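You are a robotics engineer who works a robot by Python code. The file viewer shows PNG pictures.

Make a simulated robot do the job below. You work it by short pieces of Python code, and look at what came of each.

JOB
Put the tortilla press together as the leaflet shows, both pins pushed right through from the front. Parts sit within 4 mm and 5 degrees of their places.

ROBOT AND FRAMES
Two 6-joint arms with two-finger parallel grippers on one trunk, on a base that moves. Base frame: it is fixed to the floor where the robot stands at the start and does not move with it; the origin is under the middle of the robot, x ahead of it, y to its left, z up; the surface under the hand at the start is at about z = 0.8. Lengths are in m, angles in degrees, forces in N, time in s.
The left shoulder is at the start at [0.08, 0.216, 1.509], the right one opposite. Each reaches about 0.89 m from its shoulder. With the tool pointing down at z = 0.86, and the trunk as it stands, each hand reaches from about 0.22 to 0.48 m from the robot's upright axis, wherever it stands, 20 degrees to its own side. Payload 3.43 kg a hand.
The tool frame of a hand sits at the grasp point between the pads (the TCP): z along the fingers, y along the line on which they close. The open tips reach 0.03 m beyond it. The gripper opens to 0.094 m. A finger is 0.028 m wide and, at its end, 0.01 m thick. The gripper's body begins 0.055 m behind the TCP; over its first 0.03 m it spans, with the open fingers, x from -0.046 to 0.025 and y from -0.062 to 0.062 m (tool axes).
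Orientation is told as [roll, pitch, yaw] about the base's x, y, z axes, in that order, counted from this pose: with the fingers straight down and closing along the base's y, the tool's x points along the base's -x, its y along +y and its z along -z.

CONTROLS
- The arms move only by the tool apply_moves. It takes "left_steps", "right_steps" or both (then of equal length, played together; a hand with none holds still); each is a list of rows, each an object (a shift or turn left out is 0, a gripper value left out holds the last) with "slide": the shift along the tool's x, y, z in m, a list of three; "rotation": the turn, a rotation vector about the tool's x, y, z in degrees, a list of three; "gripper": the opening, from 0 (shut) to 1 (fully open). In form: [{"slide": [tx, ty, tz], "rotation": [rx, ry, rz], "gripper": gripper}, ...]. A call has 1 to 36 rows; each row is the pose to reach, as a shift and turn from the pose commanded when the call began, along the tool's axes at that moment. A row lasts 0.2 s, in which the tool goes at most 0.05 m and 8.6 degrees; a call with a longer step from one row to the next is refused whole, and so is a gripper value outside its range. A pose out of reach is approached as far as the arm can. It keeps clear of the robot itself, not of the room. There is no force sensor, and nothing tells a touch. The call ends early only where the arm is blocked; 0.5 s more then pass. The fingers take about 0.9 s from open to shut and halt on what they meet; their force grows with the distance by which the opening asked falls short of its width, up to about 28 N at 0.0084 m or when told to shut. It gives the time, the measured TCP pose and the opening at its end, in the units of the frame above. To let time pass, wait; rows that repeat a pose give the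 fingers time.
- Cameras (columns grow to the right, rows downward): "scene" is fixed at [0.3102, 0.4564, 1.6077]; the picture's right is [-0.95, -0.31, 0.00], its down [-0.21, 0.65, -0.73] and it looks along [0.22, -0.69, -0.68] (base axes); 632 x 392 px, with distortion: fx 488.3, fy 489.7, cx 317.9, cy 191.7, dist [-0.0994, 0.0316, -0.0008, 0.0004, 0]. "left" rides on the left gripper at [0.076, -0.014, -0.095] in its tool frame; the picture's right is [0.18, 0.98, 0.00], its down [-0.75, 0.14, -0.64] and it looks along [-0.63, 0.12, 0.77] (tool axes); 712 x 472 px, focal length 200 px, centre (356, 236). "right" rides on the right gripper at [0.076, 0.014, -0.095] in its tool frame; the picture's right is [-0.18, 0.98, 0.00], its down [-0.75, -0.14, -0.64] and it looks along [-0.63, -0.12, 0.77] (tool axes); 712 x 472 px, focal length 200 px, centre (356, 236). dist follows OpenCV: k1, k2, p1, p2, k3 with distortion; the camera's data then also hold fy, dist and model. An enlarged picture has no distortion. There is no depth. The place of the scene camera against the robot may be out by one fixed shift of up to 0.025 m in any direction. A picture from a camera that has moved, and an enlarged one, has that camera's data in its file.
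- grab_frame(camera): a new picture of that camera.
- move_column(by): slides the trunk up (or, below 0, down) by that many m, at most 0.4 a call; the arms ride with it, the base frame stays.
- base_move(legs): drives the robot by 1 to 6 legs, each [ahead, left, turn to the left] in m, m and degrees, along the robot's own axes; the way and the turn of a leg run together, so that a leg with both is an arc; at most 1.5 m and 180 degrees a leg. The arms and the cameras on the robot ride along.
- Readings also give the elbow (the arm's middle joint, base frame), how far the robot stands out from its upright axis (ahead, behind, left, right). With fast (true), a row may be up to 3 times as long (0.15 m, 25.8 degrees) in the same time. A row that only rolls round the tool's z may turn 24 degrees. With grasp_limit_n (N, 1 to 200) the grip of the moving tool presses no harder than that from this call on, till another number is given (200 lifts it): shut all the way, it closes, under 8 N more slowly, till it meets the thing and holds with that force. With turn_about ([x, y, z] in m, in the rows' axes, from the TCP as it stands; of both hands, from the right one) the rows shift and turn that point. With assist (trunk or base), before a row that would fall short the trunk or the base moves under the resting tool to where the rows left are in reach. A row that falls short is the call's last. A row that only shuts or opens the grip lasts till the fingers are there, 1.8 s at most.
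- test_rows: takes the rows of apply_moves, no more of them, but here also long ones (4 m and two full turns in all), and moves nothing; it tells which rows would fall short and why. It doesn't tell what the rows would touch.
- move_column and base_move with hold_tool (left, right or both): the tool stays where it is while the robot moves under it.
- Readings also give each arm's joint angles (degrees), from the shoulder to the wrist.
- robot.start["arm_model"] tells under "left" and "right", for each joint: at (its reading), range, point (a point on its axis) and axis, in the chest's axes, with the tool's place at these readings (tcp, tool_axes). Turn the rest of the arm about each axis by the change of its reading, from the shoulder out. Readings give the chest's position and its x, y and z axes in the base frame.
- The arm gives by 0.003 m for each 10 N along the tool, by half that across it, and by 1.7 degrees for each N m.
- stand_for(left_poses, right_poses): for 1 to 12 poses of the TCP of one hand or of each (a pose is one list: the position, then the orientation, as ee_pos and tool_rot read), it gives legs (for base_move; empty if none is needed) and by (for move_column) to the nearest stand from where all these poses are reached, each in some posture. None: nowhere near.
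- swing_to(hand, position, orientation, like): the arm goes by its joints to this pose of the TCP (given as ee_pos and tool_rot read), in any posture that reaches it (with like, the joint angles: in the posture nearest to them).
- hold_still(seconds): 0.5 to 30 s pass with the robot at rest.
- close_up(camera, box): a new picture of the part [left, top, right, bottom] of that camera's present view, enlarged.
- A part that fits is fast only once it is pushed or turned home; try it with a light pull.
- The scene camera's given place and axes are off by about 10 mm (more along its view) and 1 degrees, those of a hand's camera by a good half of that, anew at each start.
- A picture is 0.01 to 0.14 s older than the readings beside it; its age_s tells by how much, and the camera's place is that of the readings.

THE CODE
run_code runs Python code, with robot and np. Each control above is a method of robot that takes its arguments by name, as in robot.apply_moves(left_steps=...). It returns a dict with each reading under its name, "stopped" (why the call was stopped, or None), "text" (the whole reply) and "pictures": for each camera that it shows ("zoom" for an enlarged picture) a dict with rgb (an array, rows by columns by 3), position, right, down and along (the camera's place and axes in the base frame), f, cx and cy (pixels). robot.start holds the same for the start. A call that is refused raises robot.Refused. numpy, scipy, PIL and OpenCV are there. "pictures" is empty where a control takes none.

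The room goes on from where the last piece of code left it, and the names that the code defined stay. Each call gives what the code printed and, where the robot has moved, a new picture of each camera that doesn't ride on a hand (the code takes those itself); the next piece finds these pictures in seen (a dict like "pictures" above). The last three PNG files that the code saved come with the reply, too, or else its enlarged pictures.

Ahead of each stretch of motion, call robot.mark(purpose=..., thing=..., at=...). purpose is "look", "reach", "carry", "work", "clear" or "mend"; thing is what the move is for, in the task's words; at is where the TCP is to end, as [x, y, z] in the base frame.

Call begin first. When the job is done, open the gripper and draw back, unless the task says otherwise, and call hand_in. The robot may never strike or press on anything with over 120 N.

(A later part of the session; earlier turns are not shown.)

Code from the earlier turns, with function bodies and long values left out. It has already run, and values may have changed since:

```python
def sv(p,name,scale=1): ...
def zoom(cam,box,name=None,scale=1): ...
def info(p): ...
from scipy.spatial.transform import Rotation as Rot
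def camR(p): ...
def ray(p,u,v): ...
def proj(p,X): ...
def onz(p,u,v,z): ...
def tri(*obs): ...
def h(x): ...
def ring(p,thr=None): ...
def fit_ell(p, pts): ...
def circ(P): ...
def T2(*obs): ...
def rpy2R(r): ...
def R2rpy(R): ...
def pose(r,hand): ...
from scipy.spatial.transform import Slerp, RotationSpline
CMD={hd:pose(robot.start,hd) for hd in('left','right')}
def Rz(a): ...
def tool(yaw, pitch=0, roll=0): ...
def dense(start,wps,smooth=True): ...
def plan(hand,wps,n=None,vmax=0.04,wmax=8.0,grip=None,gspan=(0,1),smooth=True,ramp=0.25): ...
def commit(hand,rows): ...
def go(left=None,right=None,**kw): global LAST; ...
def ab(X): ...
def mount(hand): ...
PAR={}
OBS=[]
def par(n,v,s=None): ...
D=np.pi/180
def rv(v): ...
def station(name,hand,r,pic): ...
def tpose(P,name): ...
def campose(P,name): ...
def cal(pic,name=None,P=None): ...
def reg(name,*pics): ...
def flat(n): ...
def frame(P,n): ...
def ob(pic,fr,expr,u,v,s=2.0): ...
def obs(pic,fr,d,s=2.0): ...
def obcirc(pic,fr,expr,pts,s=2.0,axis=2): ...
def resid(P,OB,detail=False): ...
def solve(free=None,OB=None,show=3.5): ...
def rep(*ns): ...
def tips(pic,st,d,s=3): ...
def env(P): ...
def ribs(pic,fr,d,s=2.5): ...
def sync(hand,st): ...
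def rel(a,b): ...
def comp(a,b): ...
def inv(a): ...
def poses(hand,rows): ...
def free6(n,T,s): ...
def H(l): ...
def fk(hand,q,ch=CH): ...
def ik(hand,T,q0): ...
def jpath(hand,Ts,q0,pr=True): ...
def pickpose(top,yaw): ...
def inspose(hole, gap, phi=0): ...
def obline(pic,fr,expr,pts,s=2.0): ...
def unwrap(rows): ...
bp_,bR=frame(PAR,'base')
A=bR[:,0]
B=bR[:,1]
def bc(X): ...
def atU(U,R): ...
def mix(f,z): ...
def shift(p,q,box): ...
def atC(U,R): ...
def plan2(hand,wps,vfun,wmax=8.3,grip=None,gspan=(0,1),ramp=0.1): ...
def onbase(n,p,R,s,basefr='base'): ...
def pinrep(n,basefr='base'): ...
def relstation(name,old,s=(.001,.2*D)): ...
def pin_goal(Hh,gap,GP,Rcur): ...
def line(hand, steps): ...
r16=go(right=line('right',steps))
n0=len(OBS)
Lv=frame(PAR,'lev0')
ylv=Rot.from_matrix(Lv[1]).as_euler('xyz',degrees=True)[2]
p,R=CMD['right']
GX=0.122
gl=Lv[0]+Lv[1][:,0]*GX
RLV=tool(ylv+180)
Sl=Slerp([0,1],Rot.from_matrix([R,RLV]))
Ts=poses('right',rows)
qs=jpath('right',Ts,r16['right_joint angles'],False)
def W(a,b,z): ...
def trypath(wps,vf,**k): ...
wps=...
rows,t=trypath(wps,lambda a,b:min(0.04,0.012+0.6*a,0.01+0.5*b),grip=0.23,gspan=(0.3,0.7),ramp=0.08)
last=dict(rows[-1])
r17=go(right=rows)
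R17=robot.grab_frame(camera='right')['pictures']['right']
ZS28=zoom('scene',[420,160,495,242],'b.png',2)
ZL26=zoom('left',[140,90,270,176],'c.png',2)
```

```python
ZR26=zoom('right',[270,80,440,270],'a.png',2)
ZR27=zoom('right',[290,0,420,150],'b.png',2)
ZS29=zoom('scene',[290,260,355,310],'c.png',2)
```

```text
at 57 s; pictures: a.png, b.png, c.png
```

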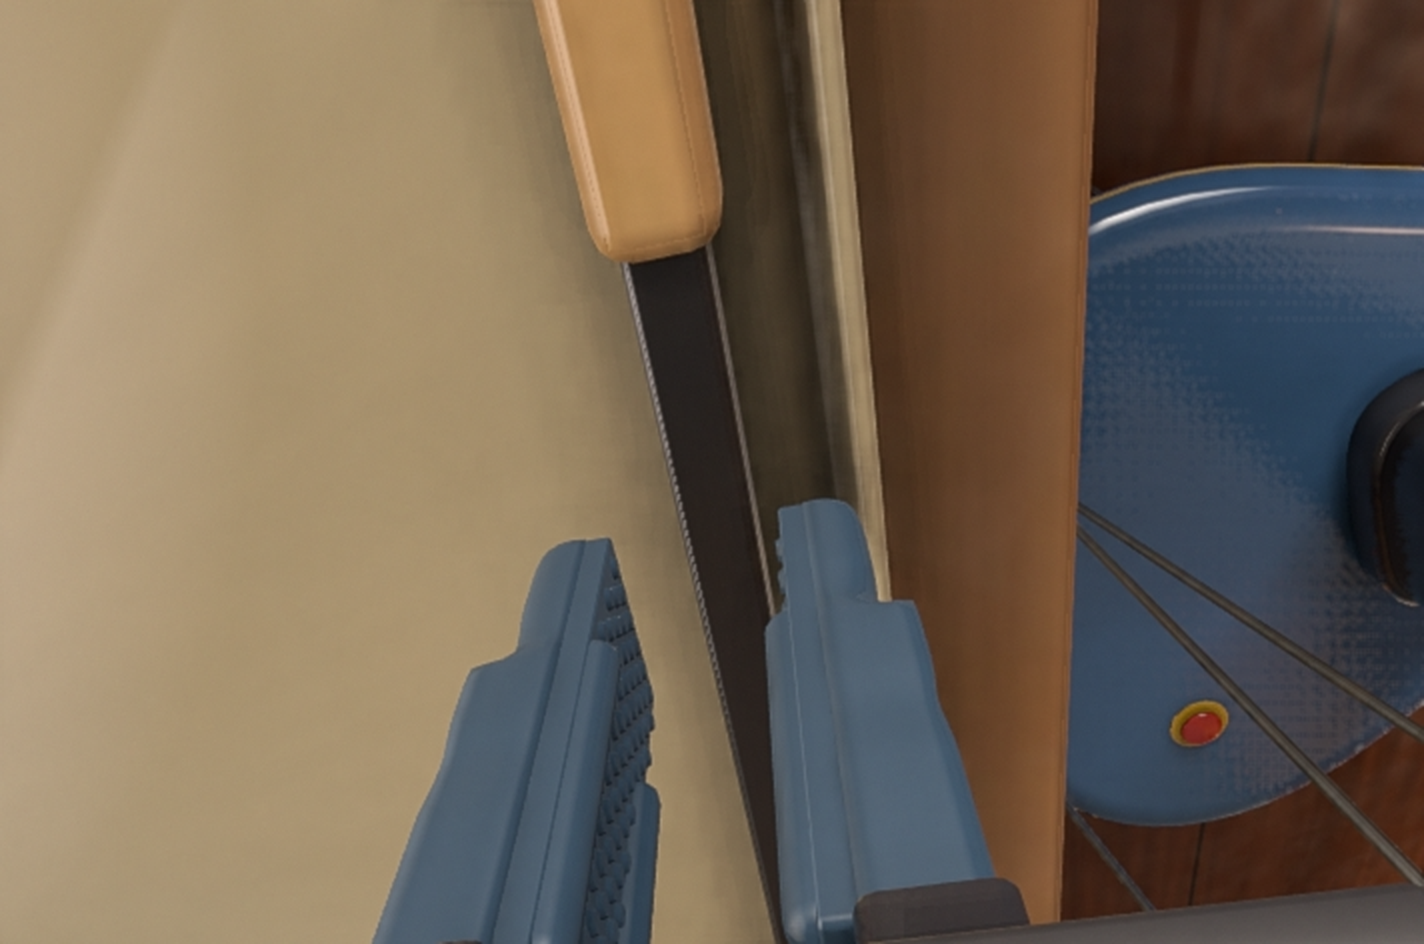

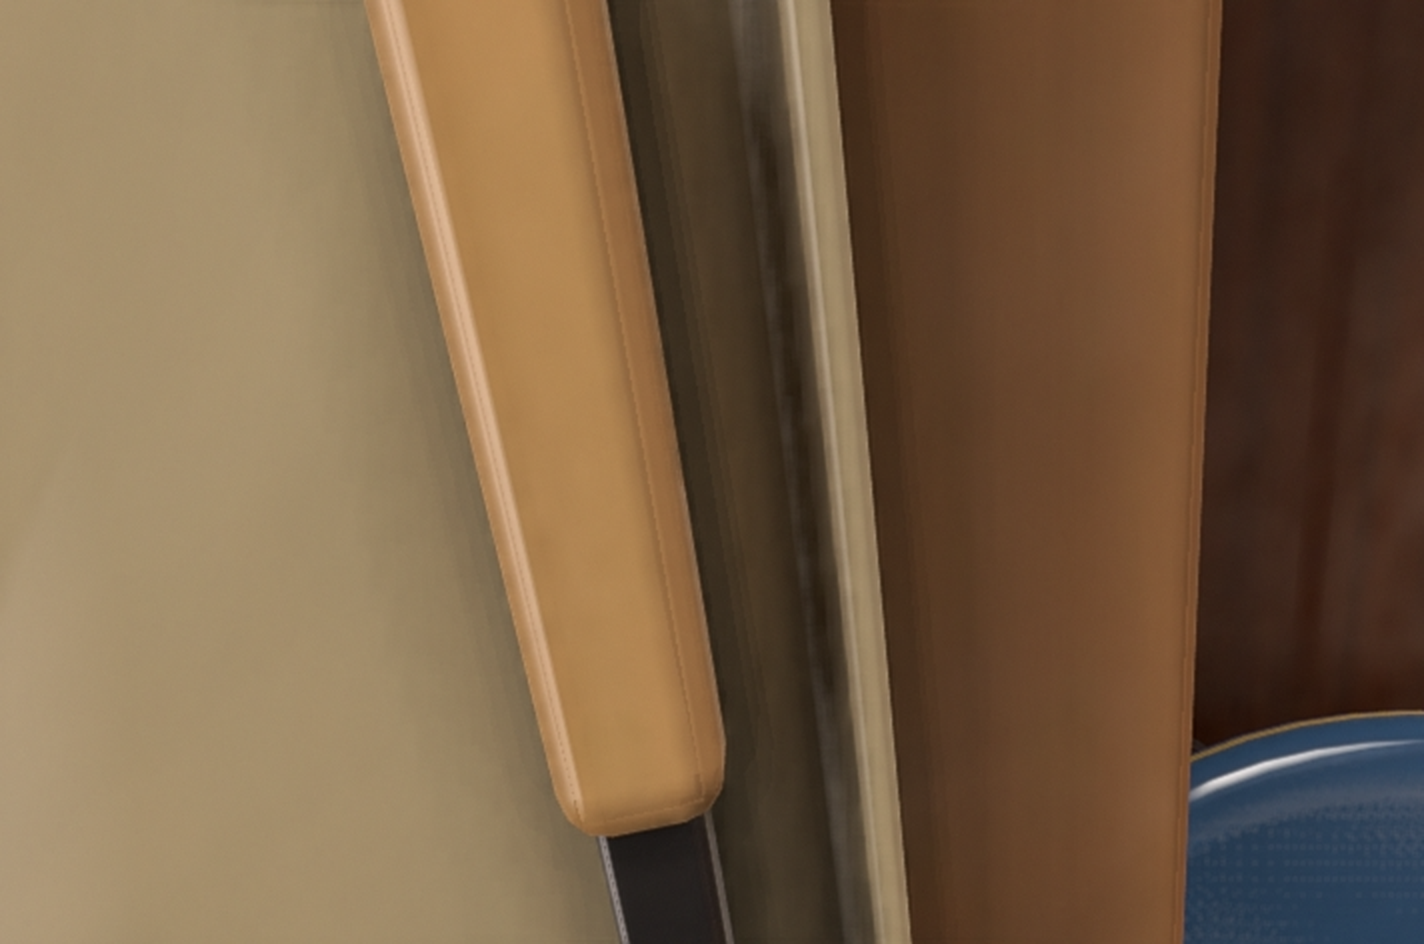

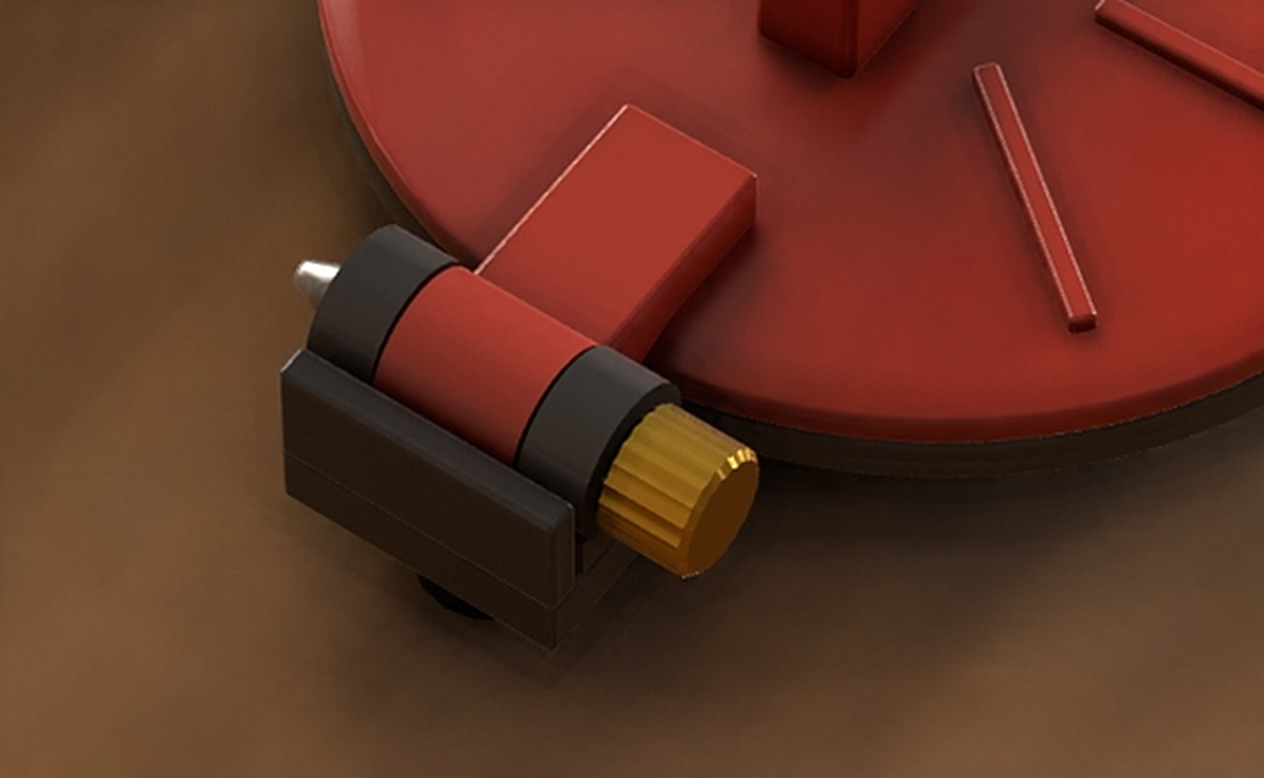

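```python
station('R17','right',r17,R17); reg('R17',R17,ZR26,ZR27); reg('L1',ZL26); reg('S',ZS28,ZS29)
obs(R17,'blk',{'-ka,-kb,0':(186,541),'ka,-kb,0':(127,550),'-ka,-kb,kh':(236,505),'0,kp,0':(277,619),'ka,kb,0':(284,641)},1.5); obs(R17,'W',{'pinB':(126,637)})
obs(ZS28,'R17',{'-sx,y2,sz':(810,139),'-sx,y1,sz':(735,109),'-sx,-y2,sz':(491,14)}); tips(ZS28,'R17',{'--':(545,327)}); tips(ZL26,'R17',{'--':(465,543),'-+':(313,496)},4)
obline(ZR26,'lev0','0,bw,bh,.16,bw,bh',H([(627,268),(684,520),(724,700)])); obline(ZR26,'lev0','0,-bw,bh,.16,-bw,bh',H([(709,252),(746,460),(771,605)]))
solve(['st_R17','lev0','lw','lr','bw','bh','hx0','hx1','hw','hh'],OBS[n0:],show=2); rep('st_R17','lev0','lw','lr','bw','bh')
Lv=frame(PAR,'lev0'); print(Lv[0],Rot.from_matrix(Lv[1]).as_euler('xyz',degrees=True))
p,R=tpose(PAR,'R17'); print('cmd-est',(CMD['right'][0]-p)*1e3, Rot.from_matrix(CMD['right'][1]@R.T).as_rotvec(degrees=True)); print('tcp in lever',Lv[1].T@(p-Lv[0])*1e3)
for nm,(u,v,z) in dict(inner_top=(848,400,.817),outer=(874,400,.816),inner_foot=(824,400,.805),hend=(660,257,.824)).items(): print(nm,(Lv[1].T@(onz(cal(ZR26),h(u),h(v),z)-Lv[0])*1e3).round(1))
```

```text
rms px(2x) 1.6489157420232423
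  big S lev0 0,-bw,bh,.16,-bw,bh [-6.4 -2.4 -0.7]
st_R17 [ 0.5  0.   0.2  0.2 -0.3  1.3] +- [0.2 0.3 0.3 1.6 1.  1.1]
lev0 [ 265.9 -325.2  816.     2.4   11.1   -1.4] +- [ 0.1  0.6  0.4  4.  11.   1.7]
lw [7.7] +- [0.1]
lr [10.6] +- [0.3]
bw [5.5] +- [0.1]
bh [4.1] +- [0.5]
[ 0.2659 -0.3252  0.816 ] [  -0.6473   -0.0749 -108.574 ]
cmd-est [-0.8714  0.9312 -0.0001] [-0.002   0.48    0.0551]
tcp in lever [122.8826   0.6523  55.2987]
inner_top [140.4 -22.    0.6]
outer [139.4 -25.9  -0.4]
inner_foot [136.7 -18.7 -11.3]
hend [165.7   0.7   7.8]
at 57 s; pictures: none, as the robot has not moved
```

```python
sync('right','R17')
ylv=Rot.from_matrix(Lv[1]).as_euler('xyz',degrees=True)[2]; RLV=tool(ylv+180)
gl=Lv[0]+Lv[1][:,0]*GX+Lv[1][:,1]*0.0005; gl[2]=0.8049+0.0022+0.0295
rows=plan('right',[(gl,RLV)],n=6)
for r_ in rows: r_['gripper']=0.19
rows+=[dict(rows[-1]),dict(rows[-1],gripper=0.0),dict(rows[-1],gripper=0.0)]
r18=go(right=rows)
ZR28=zoom('right',[270,80,440,270],'a.png',2)
ZS30=zoom('scene',[420,160,495,242],'b.png',2)
ZL27=zoom('left',[140,90,270,176],'c.png',2)
```

```text
t 59.0 stopped None
right [ 0.2261 -0.4402  0.8366] [0.0, 0.3, 71.3] open 0.0116 err mm [-1.4  0.8  0. ] deg [-0.28  0.1  -0.13] [56.7, -11.3, 0.0, 89.0, -0.2, -77.6, -127.9]
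at 59 s; pictures: scene, a.png, b.png, c.png
```

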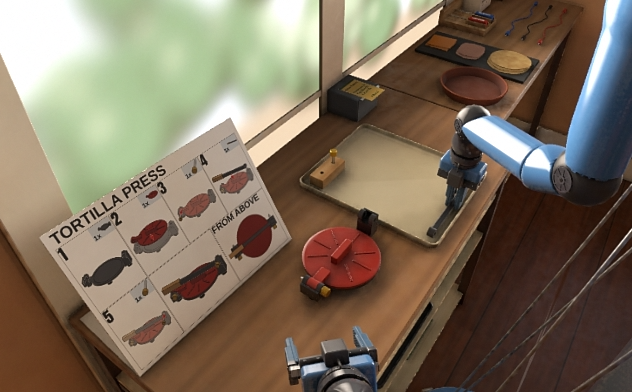

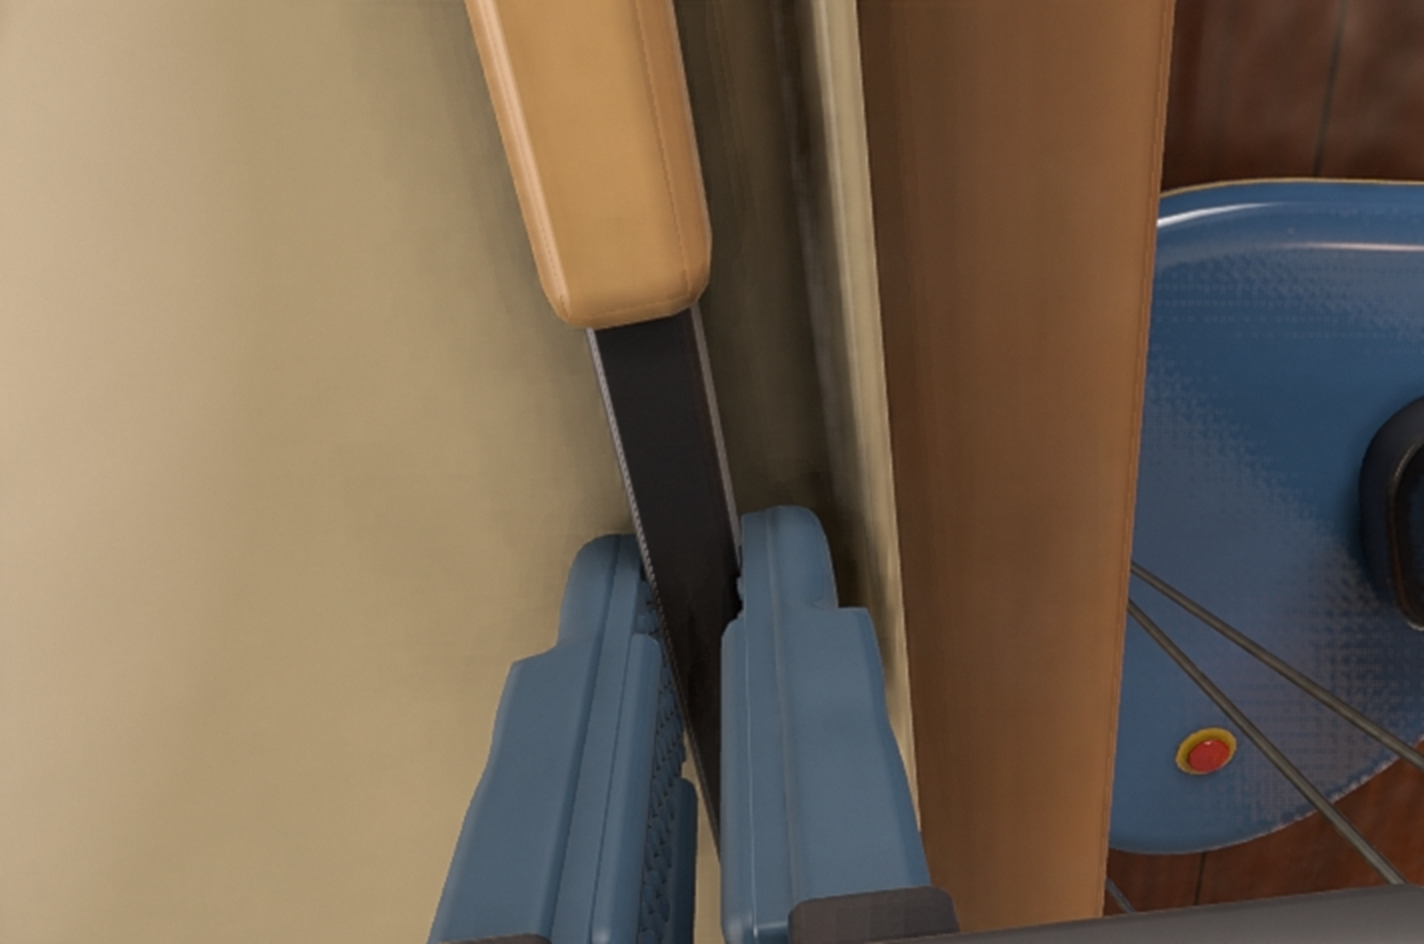

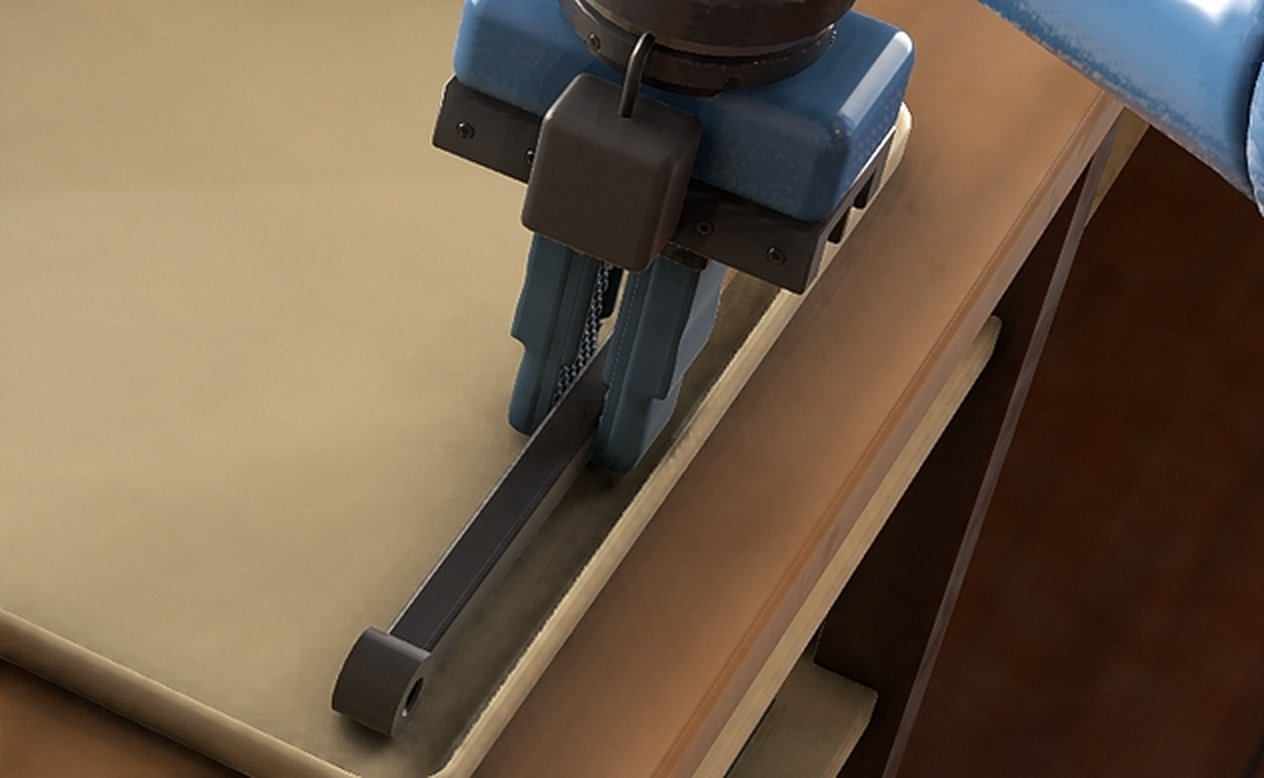

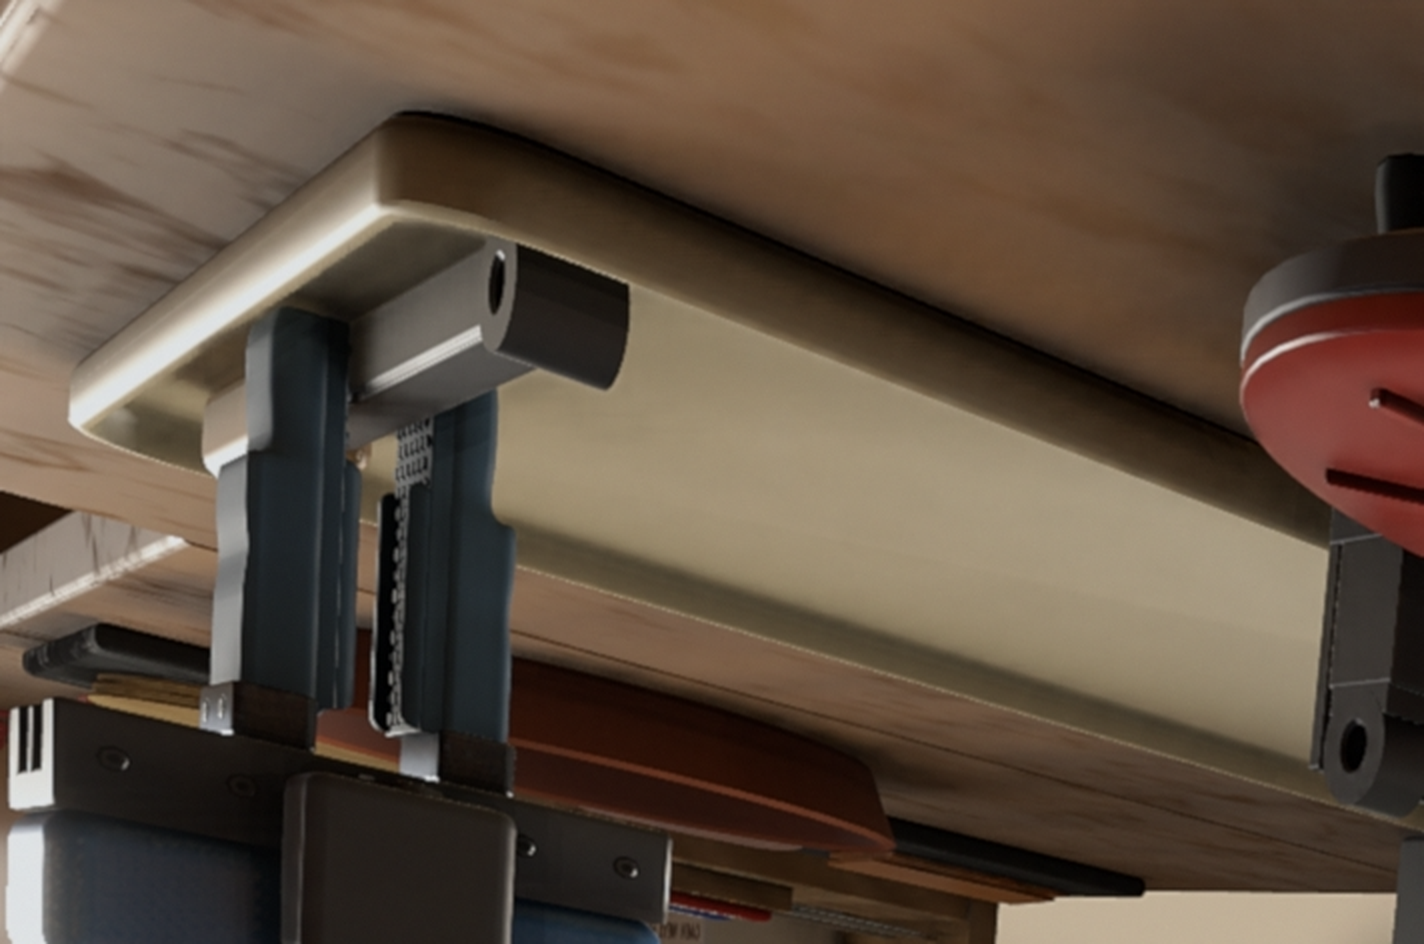

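```python
station('R18','right',r18,ZR28); reg('R18',ZR28); reg('L1',ZL27); reg('S',ZS30); n1=len(OBS)
obs(ZS30,'R18',{'-sx,y2,sz':(777,257),'-sx,y1,sz':(704,228),'-sx,-y2,sz':(465,131)}); obs(ZL27,'R18',{'-sx,y2,sz':(114,758),'-sx,y1,sz':(243,785),'-sx,-y2,sz':(626,868)},3)
solve(['st_R18'],OBS[n1:]); p,R=tpose(PAR,'R18'); print('cmd-est',(CMD['right'][0]-p)*1e3)
GL=rel((p,R),Lv); GL=(GL[0]*[1,0,1],np.diag([1.,-1,-1])); print(GL,rel((p,R),Lv))
sync('right','R18')
levgoal=comp(frame(PAR,'base'),(np.array([0,PAR['pb'][0],PAR['pz'][0]]),Rz(90)))
TL=comp(levgoal,inv(GL)); print(TL[0],R2rpy(TL[1]))
robot.mark(purpose='carry',thing='lever',at=TL[0].round(4).tolist())
r19=go(right=plan('right',[(p+[0,0,0.028]+A*0.002,R)],n=4))
ZR29=zoom('right',[270,80,440,270],'a.png',2)
ZL28=zoom('left',[140,90,270,176],'c.png',2)
```

```text
rms px(2x) 0.8337244020640816
cmd-est [ 0.2279 -0.3947 -0.4565]
(array([-0.1218,  0.    ,  0.0205]), array([[ 1.,  0.,  0.],
       [ 0., -1.,  0.],
       [ 0.,  0., -1.]])) (array([-0.1218,  0.0004,  0.0205]), array([[ 1.    , -0.002 ,  0.0039],
       [-0.0019, -0.9999, -0.0106],
       [ 0.004 ,  0.0105, -0.9999]]))
[ 0.4463 -0.1704  0.8825] [   0.        0.     -108.4938]
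t 60.1 stopped None
right [ 0.2275 -0.4407  0.8661] [0.1, 0.3, 71.3] open 0.0116 err mm [-1.7  0.6  1. ] deg [ 0.02  0.05 -0.02] [56.5, -12.3, 0.0, 95.2, -0.2, -82.8, -127.8]
at 60 s; pictures: scene, a.png, c.png
```

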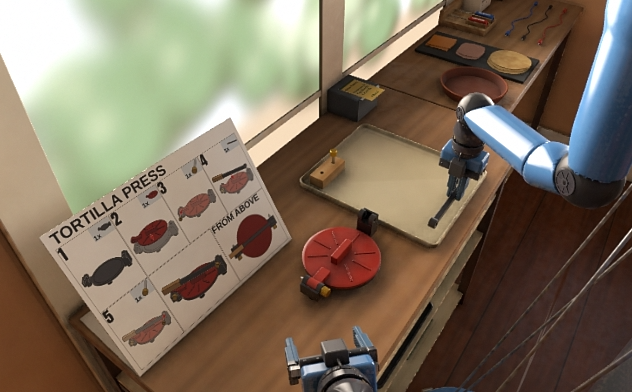

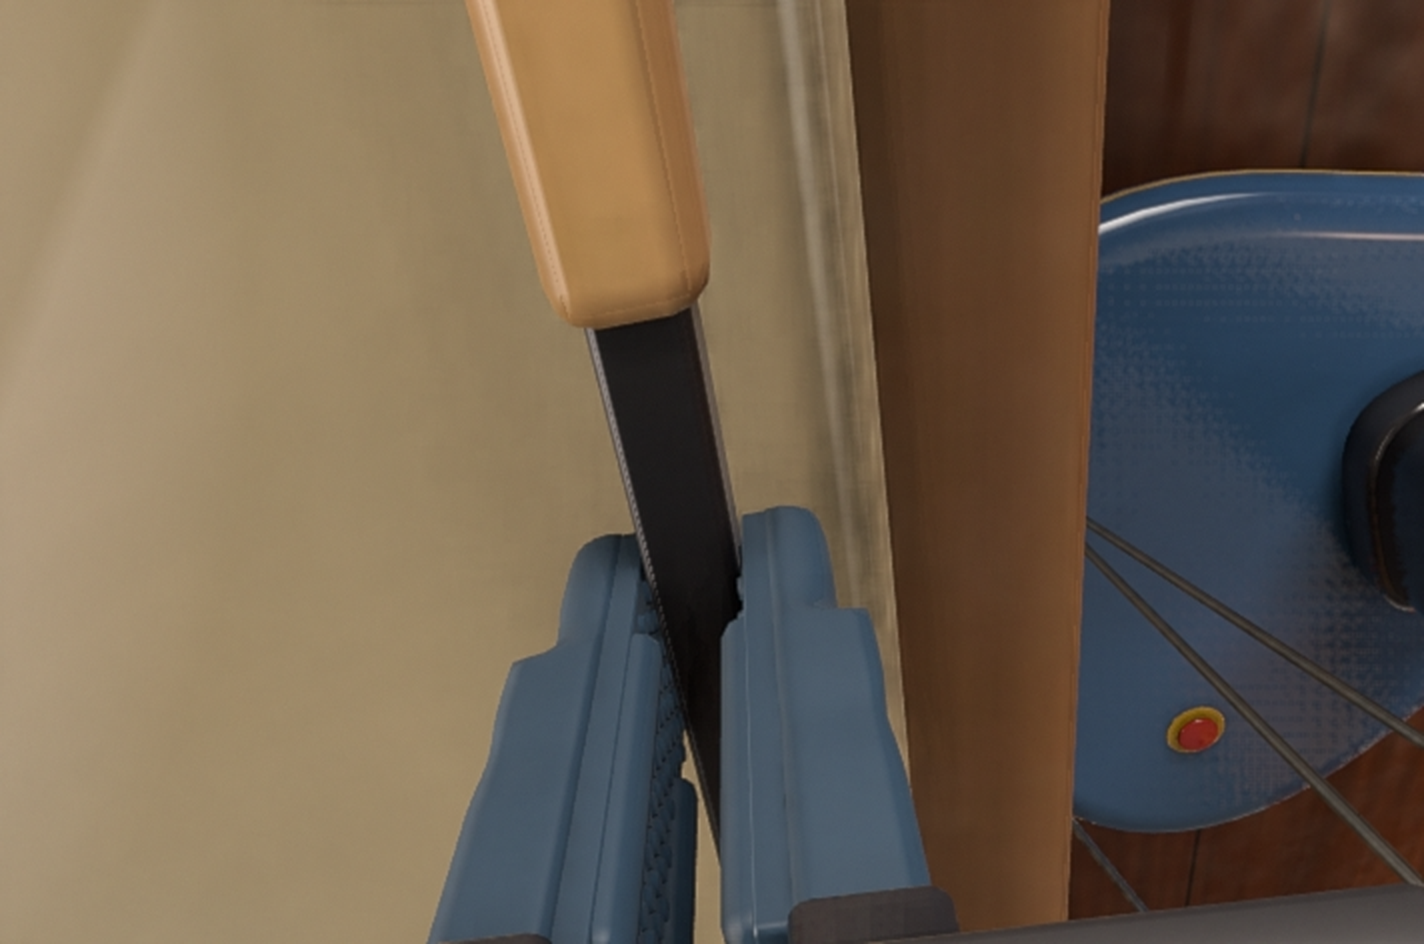

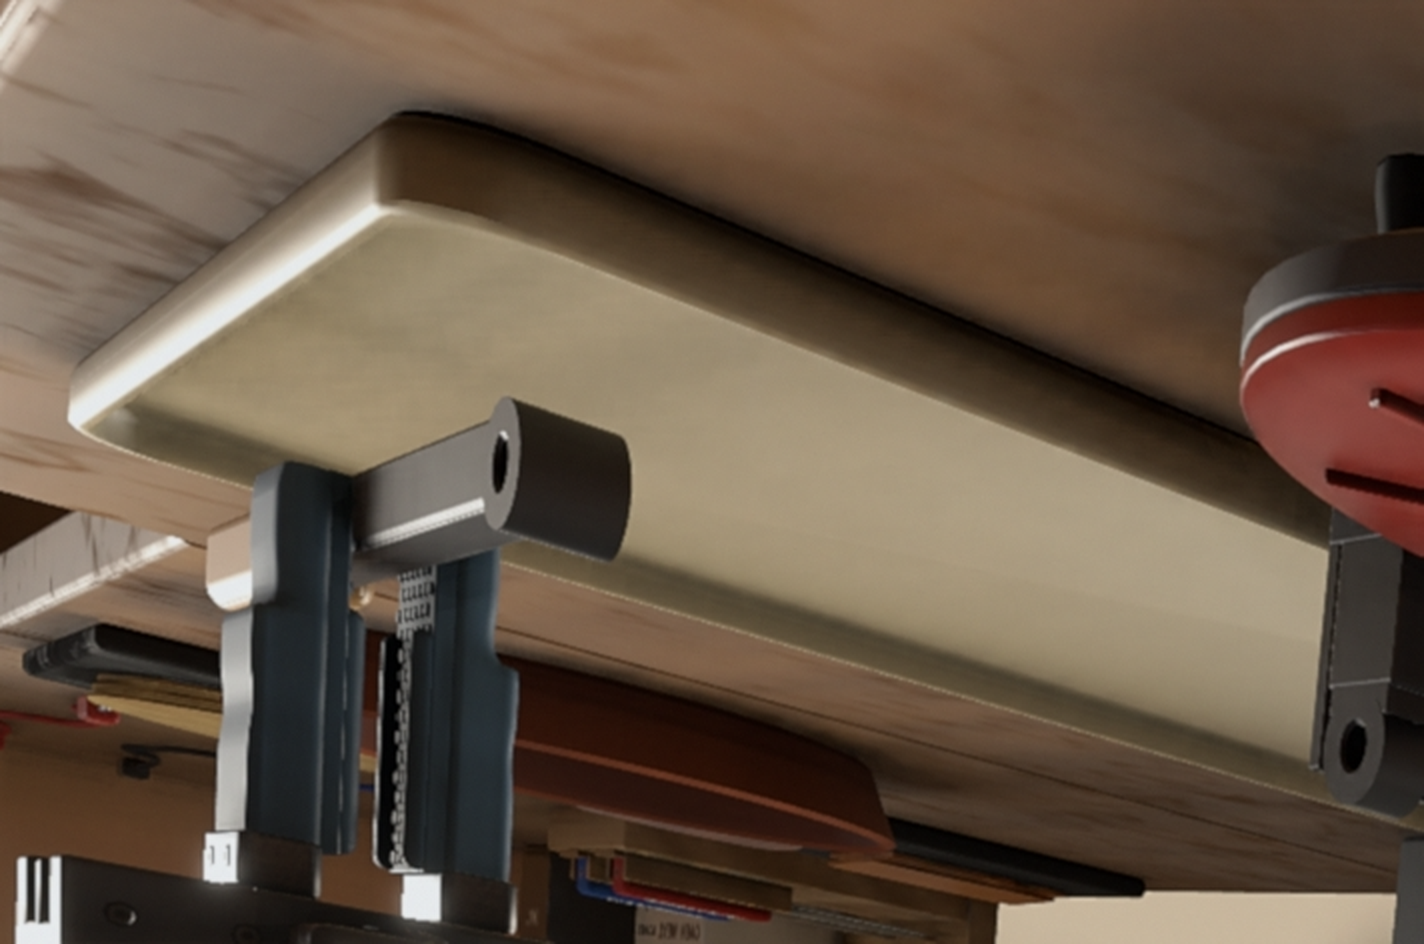

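```python
p,R=CMD['right']
wps=[(W(-0.085,-0.275,0.092),tool(ylv+180-14)),(W(-0.035,-0.16,0.108),tool(ylv+180-80)),(W(-0.003,0.005,0.105),tool(ylv+180-168)),(TL[0]+[0,0,0.026],TL[1])]
rows=plan2('right',wps,lambda a,b:min(0.035,0.012+0.6*a,0.008+0.5*b),ramp=0.1); print(len(rows))
Ts=poses('right',rows); qs=jpath('right',Ts,r19['right_joint angles'],False)
for T_,q in zip(Ts,qs):
    L_=comp(T_,GL); print('eye',bc(L_[0]).round(3),'end',bc(L_[0]+L_[1][:,0]*.235).round(3),q.round(0))
print(robot.test_rows(right_steps=rows)['text'])
```

```text
27
eye [-0.117 -0.181  0.021] end [-0.12  -0.416  0.023] [  56.  -12.    0.   96.   -0.  -83. -127.]
eye [-0.11  -0.178  0.029] end [-0.119 -0.413  0.03 ] [  55.  -12.    0.   97.   -0.  -85. -124.]
eye [-0.091 -0.17   0.047] end [-0.115 -0.404  0.047] [  52.  -12.    0.  100.   -0.  -88. -118.]
eye [-0.06  -0.158  0.07 ] end [-0.112 -0.388  0.07 ] [  48.  -11.    0.  104.   -0.  -92. -107.]
eye [-0.032 -0.149  0.075] end [-0.116 -0.369  0.075] [ 45. -11.   0. 104.  -0. -93. -95.]
eye [-0.008 -0.142  0.079] end [-0.122 -0.348  0.079] [ 41. -11.   0. 104.  -0. -94. -84.]
eye [ 0.013 -0.137  0.081] end [-0.128 -0.325  0.081] [ 38. -10.   0. 105.  -0. -94. -73.]
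eye [ 0.032 -0.135  0.084] end [-0.134 -0.301  0.084] [ 35. -10.   0. 105.  -0. -95. -62.]
eye [ 0.048 -0.134  0.085] end [-0.139 -0.276  0.085] [ 32. -10.   0. 105.  -0. -95. -51.]
eye [ 0.062 -0.134  0.086] end [-0.144 -0.249  0.086] [ 30. -10.   0. 105.  -0. -95. -40.]
eye [ 0.073 -0.136  0.087] end [-0.146 -0.221  0.087] [ 27. -10.   0. 105.  -0. -95. -29.]
eye [ 0.082 -0.138  0.088] end [-0.147 -0.191  0.088] [ 24.  -9.   0. 105.  -0. -96. -19.]
eye [ 0.089 -0.14   0.088] end [-0.145 -0.161  0.088] [ 21.  -9.   0. 104.   0. -96.  -8.]
eye [ 0.093 -0.142  0.088] end [-0.142 -0.131  0.088] [ 18.  -8.   0. 104.   0. -96.   3.]
eye [ 0.095 -0.144  0.087] end [-0.136 -0.1    0.087] [ 15.  -8.   0. 103.   0. -96.  14.]
eye [ 0.094 -0.145  0.087] end [-0.129 -0.069  0.087] [ 13.  -7.   0. 102.   0. -96.  25.]
eye [ 0.09  -0.144  0.087] end [-0.12  -0.038  0.087] [ 10.  -6.   0. 102.   0. -96.  35.]
eye [ 0.084 -0.143  0.087] end [-0.109 -0.009  0.087] [  7.  -5.   0. 101.   0. -96.  46.]
eye [ 0.076 -0.141  0.087] end [-0.096  0.019  0.087] [  5.  -4.   0. 100.   0. -95.  57.]
eye [ 0.066 -0.137  0.086] end [-0.082  0.045  0.086] [  2.  -3.   0.  99.   0. -95.  67.]
eye [ 0.055 -0.132  0.086] end [-0.067  0.069  0.086] [ -0.  -2.   0.  97.   0. -95.  77.]
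eye [ 0.042 -0.125  0.085] end [-0.051  0.091  0.085] [ -2.  -1.   0.  96.   0. -95.  88.]
eye [ 0.028 -0.118  0.085] end [-0.034  0.109  0.085] [ -4.  -0.   0.  95.   0. -95.  97.]
eye [ 0.014 -0.109  0.079] end [-0.016  0.124  0.079] [ -6.   1.   0.  93.   0. -94. 107.]
eye [ 0.005 -0.103  0.069] end [-0.006  0.131  0.069] [ -7.   2.   0.  90.   0. -92. 113.]
eye [ 0.001 -0.101  0.065] end [-0.001  0.134  0.065] [ -7.   2.   0.  89.   0. -91. 115.]
eye [-0.    -0.1    0.064] end [-0.     0.135  0.064] [ -7.   2.   0.  88.   0. -91. 116.]
every row is in reach
at 60 s; pictures: scene
```

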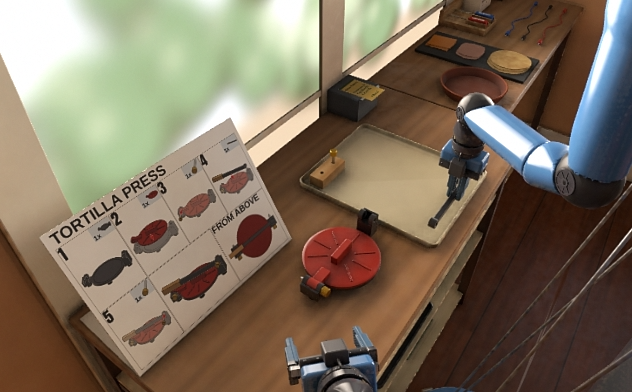

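```python
r20=go(right=rows)
R20=robot.grab_frame(camera='right')['pictures']['right']
ZR30=zoom('right',[200,0,520,270],'a.png',2)
ZS31=zoom('scene',[338,195,398,245],'b.png',2)
ZL29=zoom('left',[245,130,325,183],'c.png',2)
```

```text
t 65.8 stopped None
right [ 0.4441 -0.1693  0.908 ] [0.0, 0.0, -108.4] open 0.0116 err mm [-2.2  1.1 -0.5] deg [ 0.   -0.    0.09] [-7.2, 2.0, 0.0, 88.5, 0.0, -90.5, 115.6]
at 66 s; pictures: scene, a.png, b.png, c.png
```

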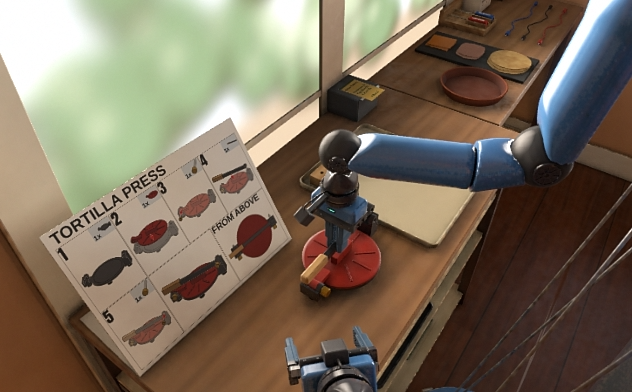

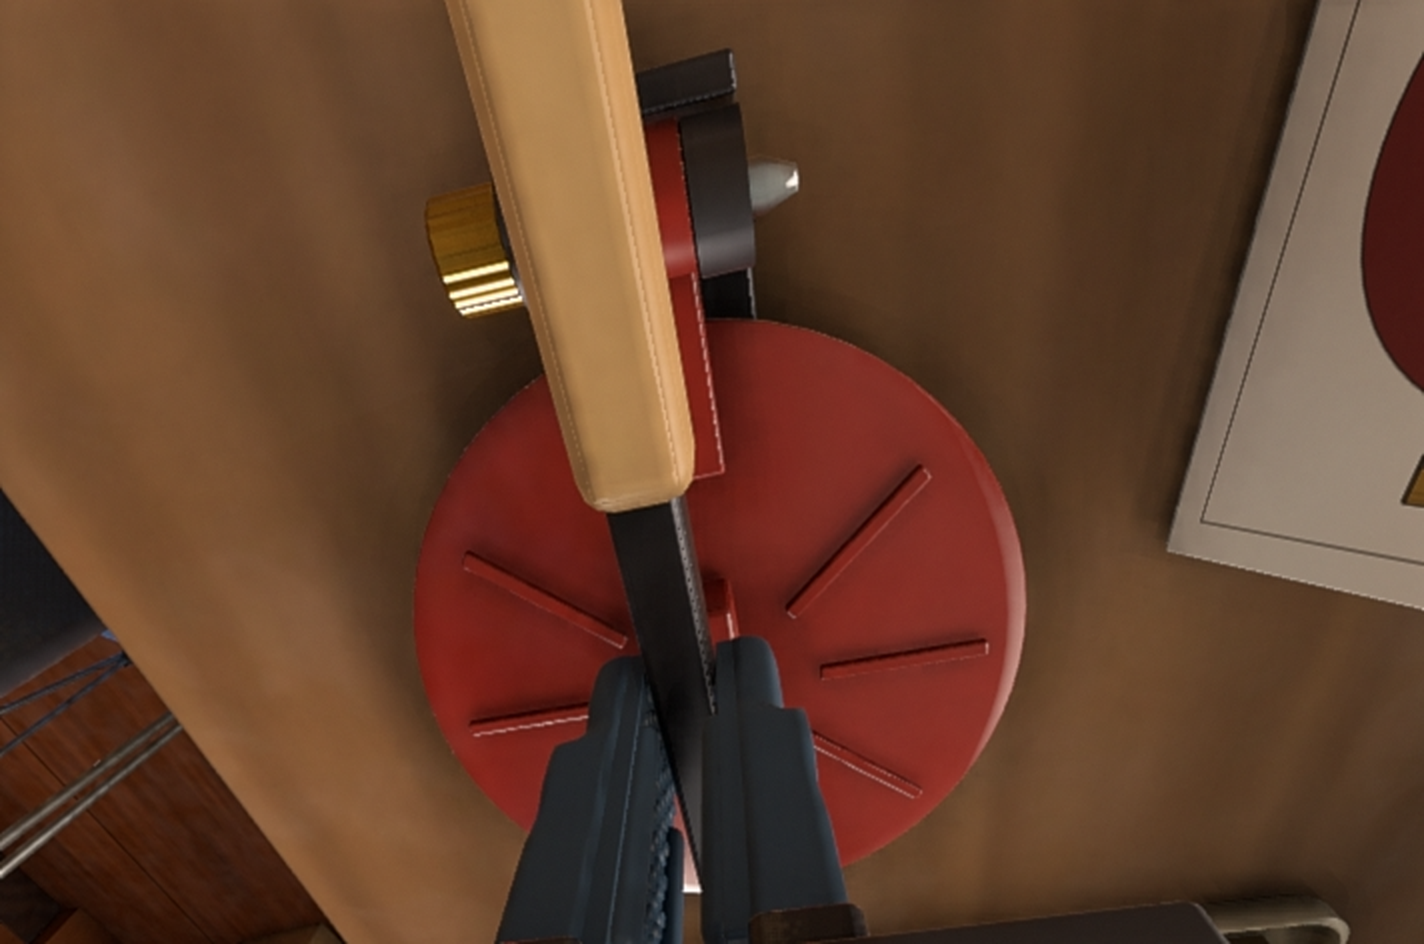

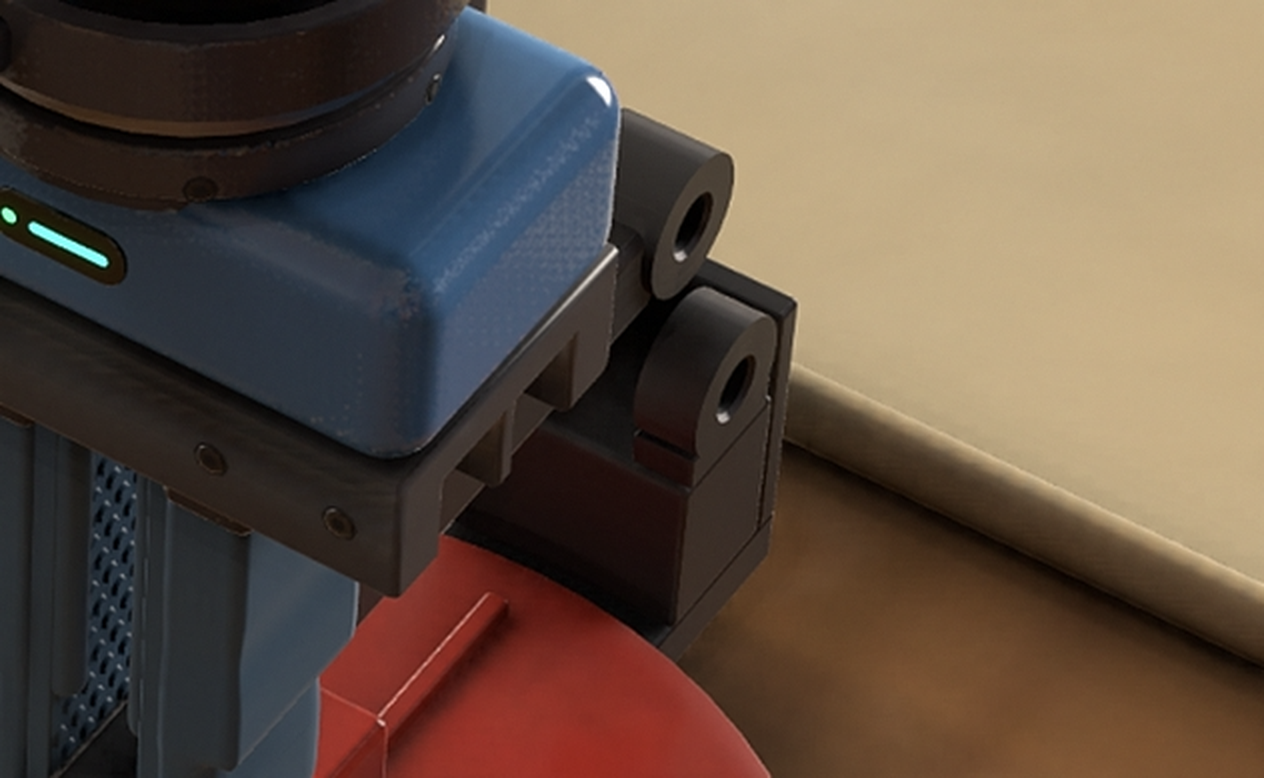

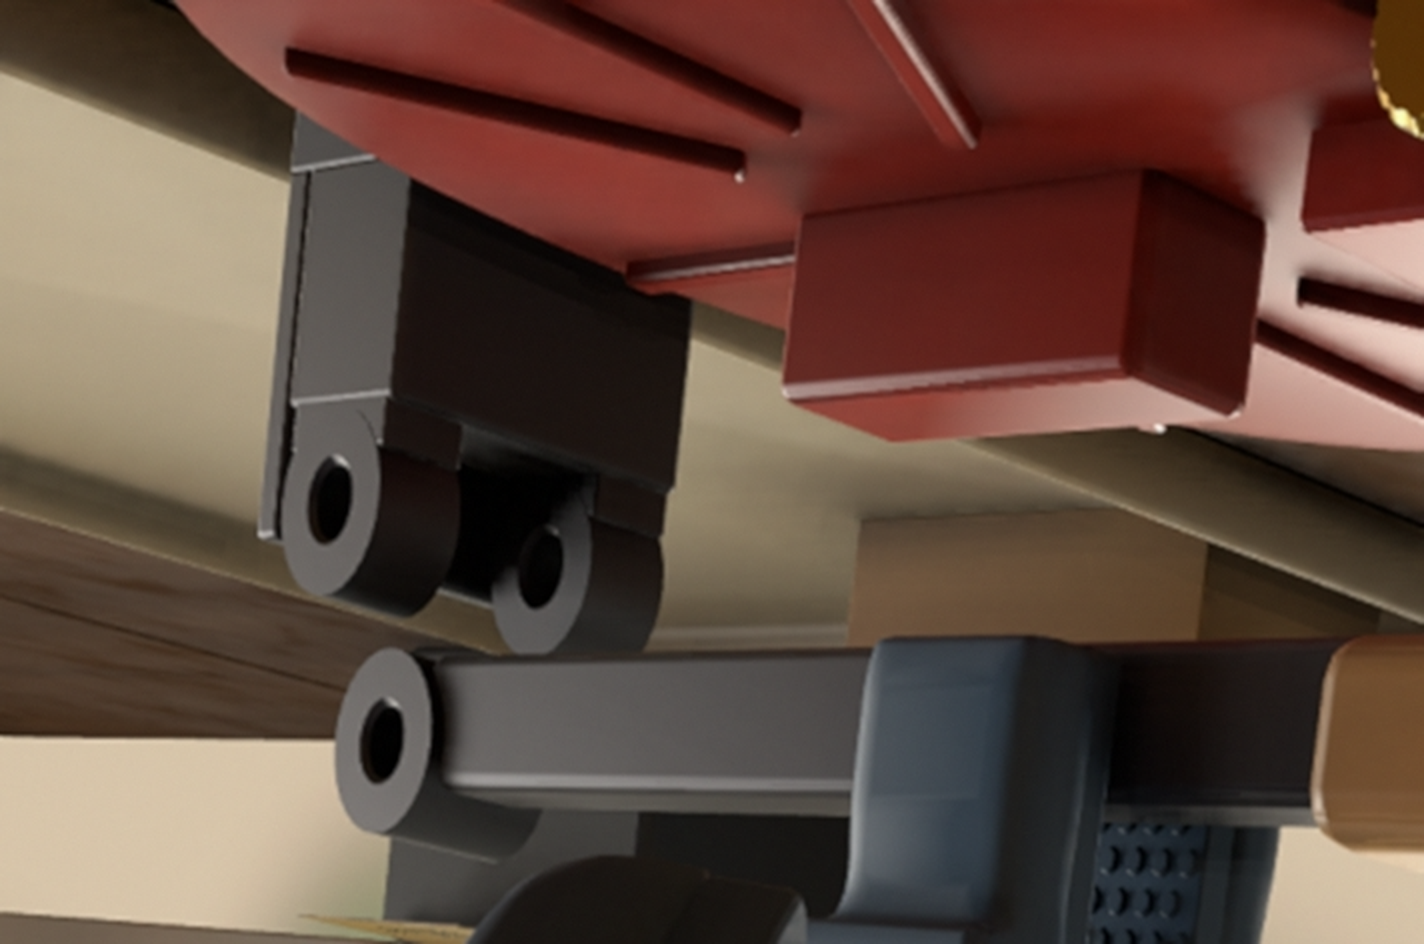

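```python
station('R20','right',r20,R20); reg('R20',R20,ZR30); relstation('L20','L16'); reg('L20',ZL29); reg('S',ZS31); n0=len(OBS)
onbase('lid5',[0,0,.0072],Rz(90),[.001,.001,.0005,.1*D,.1*D,.5*D])
onbase('lev1',[0,-.1,.0635],Rz(90),[.004]*3+[.5*D,1*D,1*D]); par('bb',-.0105,.003); par('pt',.0265,.002)
ribs(ZR30,'lid5',{'o45':(466,562),'i45':(626,642),'o90':(472,729),'o-45':(925,471),'i-45':(790,612),'o-90':(988,647),'i-90':(822,674),'o-135':(917,793)})
obs(ZR30,'lid5',{'ax0,-ew,jz':(724,473)},3); obs(ZR30,'base',{'w,bl,zw':(733,49)},3); obs(ZR30,'W',{'lf1':(1201,521)})
ribs(ZS29,'lid5',{'o45':(1081,318),'i45':(987,66),'i90':(1100,6)}); obs(ZS29,'lid5',{'ax0,ew,jz':(757,176),'ax0,-ew,jz':(627,104)})
obs(ZL29,'base',{'-w2,pb,pz':(331,499),'g2,pb,pz':(541,567),'-w2,bp,zp':(259,539),'-w2,bp,zq':(292,171),'-w2,pin_,pt':(389,396)},3)
obs(ZL29,'lid5',{'xl,yw,zt':(1122,374),'-xl,yw,zt':(781,398),'xl,-yw,zt':(1241,417)},5); ribs(ZL29,'lid5',{'i135':(740,178)},4)
obs(ZS31,'base',{'-w2,pb,pz':(736,386),'-w2,bp,zp':(797,301),'-w2,pin_,pt':(688,487)})
obs(ZS31,'lev1',{'0,lw,0':(693,226)}); obs(ZL29,'lev1',{'0,lw,0':(382,740)})
obcirc(ZL29,'lev1','0,lw,0,lr',H([(335,750),(347,690),(390,648),(425,680),(431,735),(418,795),(380,833),(348,812)]),axis=1)
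obcirc(ZL29,'base','-w2,pb,pz,rl_',H([(283,520),(293,572),(328,597),(362,565),(380,490)]),axis=0)
obcirc(ZS31,'lev1','0,lw,0,lr',H([(734,175),(722,154),(690,178),(660,235),(652,285),(665,300),(700,266),(725,220)]),axis=1)
obcirc(ZS31,'base','-w2,pb,pz,rl_',H([(776,335),(764,316),(735,336),(706,390),(696,435)]),axis=0)
obline(ZR30,'lev1','0,bw,bh,.16,bw,bh',H([(609,516),(641,660),(675,795)])); obline(ZR30,'lev1','0,-bw,bh,.16,-bw,bh',H([(674,505),(697,630),(712,712)]))
obline(ZL29,'lev1','0,bw,bb,.16,bw,bb',H([(460,657),(860,648),(1320,639)]),3)
obline(ZL29,'lev1','0,bw,bh,.16,bw,bh',H([(450,781),(845,793),(1305,811)]),3)
obs(ZS31,'R20',{'sx,-y2,sz':(340,522),'sx,-y1,sz':(211,459)})
solve(show=2.6); rep('base','st_R20','st_L20','lid5','lev1','lw','lr','bw','bh','bb','pt','pb','pz','g2','w2','zt','fz')
q=rel(frame(PAR,'base'),frame(PAR,'lev1')); print('lever in base',q[0]*1e3,Rot.from_matrix(q[1]@Rz(-90)).as_rotvec(degrees=True))
p,R=tpose(PAR,'R20'); print('cmd-est',(CMD['right'][0]-p)*1e3, Rot.from_matrix(CMD['right'][1]@R.T).as_rotvec(degrees=True))
GL2=rel((p,R),frame(PAR,'lev1')); print(GL2)
```

```text
rms px(2x) 1.5183797658249443
  big L1 base 0,0,0,rring [-1.3  2.   0.1  0.  -0.  -0.6]
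  big L3 base -w,bl,zq [-6.8 -1.7]
base [ 439.4 -191.1  824.4 -323.5] +- [0.2 0.2 0.3 0.8]
st_R20 [-0.2 -0.5  0.2  0.4 -0.5  0.3] +- [0.2 0.3 0.3 1.4 1.3 1.5]
st_L20 [ 0.2  0.3 -0.6  0.5 -1.4 -0.3] +- [0.7 0.9 0.7 2.  2.6 1.9]
lid5 [ 0.2  0.1  7.   0.4 -0.1  3.5] +- [0.2 0.3 0.3 1.7 1.7 2.9]
lev1 [  -1.4 -100.3   63.1   -0.     6.4    7.9] +- [ 0.2  0.3  0.3  2.7 10.4  2.1]
lw [7.6] +- [0.1]
lr [11.] +- [0.1]
bw [5.4] +- [0.1]
bh [4.4] +- [0.3]
bb [-10.8] +- [0.3]
pt [26.8] +- [0.3]
pb [-100.] +- [0.2]
pz [37.8] +- [0.2]
g2 [8.5] +- [0.2]
w2 [18.2] +- [0.1]
zt [18.7] +- [0.3]
fz [29.3] +- [0.3]
lever in base [  -1.376  -100.3324   63.0702] [-0.     0.365  0.455]
cmd-est [ 1.8645 -0.3835 -0.3472] [-0.0688  0.0684 -0.1163]
(array([-0.1219,  0.0002,  0.0211]), array([[ 1.    , -0.0052,  0.0015],
       [-0.0052, -1.    ,  0.0071],
       [ 0.0015, -0.0071, -1.    ]]))
at 66 s; pictures: none, as the robot has not moved
```

```python
sync('right','R20'); bp_,bR=frame(PAR,'base'); A=bR[:,0]; B=bR[:,1]; yb=PAR['base'][3]/D
levgoal=comp(frame(PAR,'base'),(np.array([0,PAR['pb'][0]+0.0001,PAR['pz'][0]]),Rz(90)))
GL3=(GL2[0],rv([0,0,-0.0052])@np.diag([1.,-1,-1])); print(GL3[1])
TL=comp(levgoal,inv(GL3)); print(TL[0],R2rpy(TL[1]))
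r21=go(right=plan('right',[(TL[0]+[0,0,0.0222],TL[1])],n=3))
ZR31=zoom('right',[200,0,520,270],'a.png',2)
ZS32=zoom('scene',[338,195,398,245],'b.png',2)
ZL30=zoom('left',[245,130,325,183],'c.png',2)
```

```text
[[ 1.     -0.0052  0.    ]
 [-0.0052 -1.      0.    ]
 [ 0.      0.     -1.    ]]
[ 0.4468 -0.1704  0.8833] [   0.        0.     -108.8303]
t 66.7 stopped None
right [ 0.4467 -0.1694  0.906 ] [0.1, 0.0, -108.8] open 0.0116 err mm [-0.1  1.   0.5] deg [-0.03 -0.1   0.03] [-7.2, 2.3, 0.0, 87.7, 0.0, -90.0, 116.1]
at 67 s; pictures: scene, a.png, b.png, c.png
```

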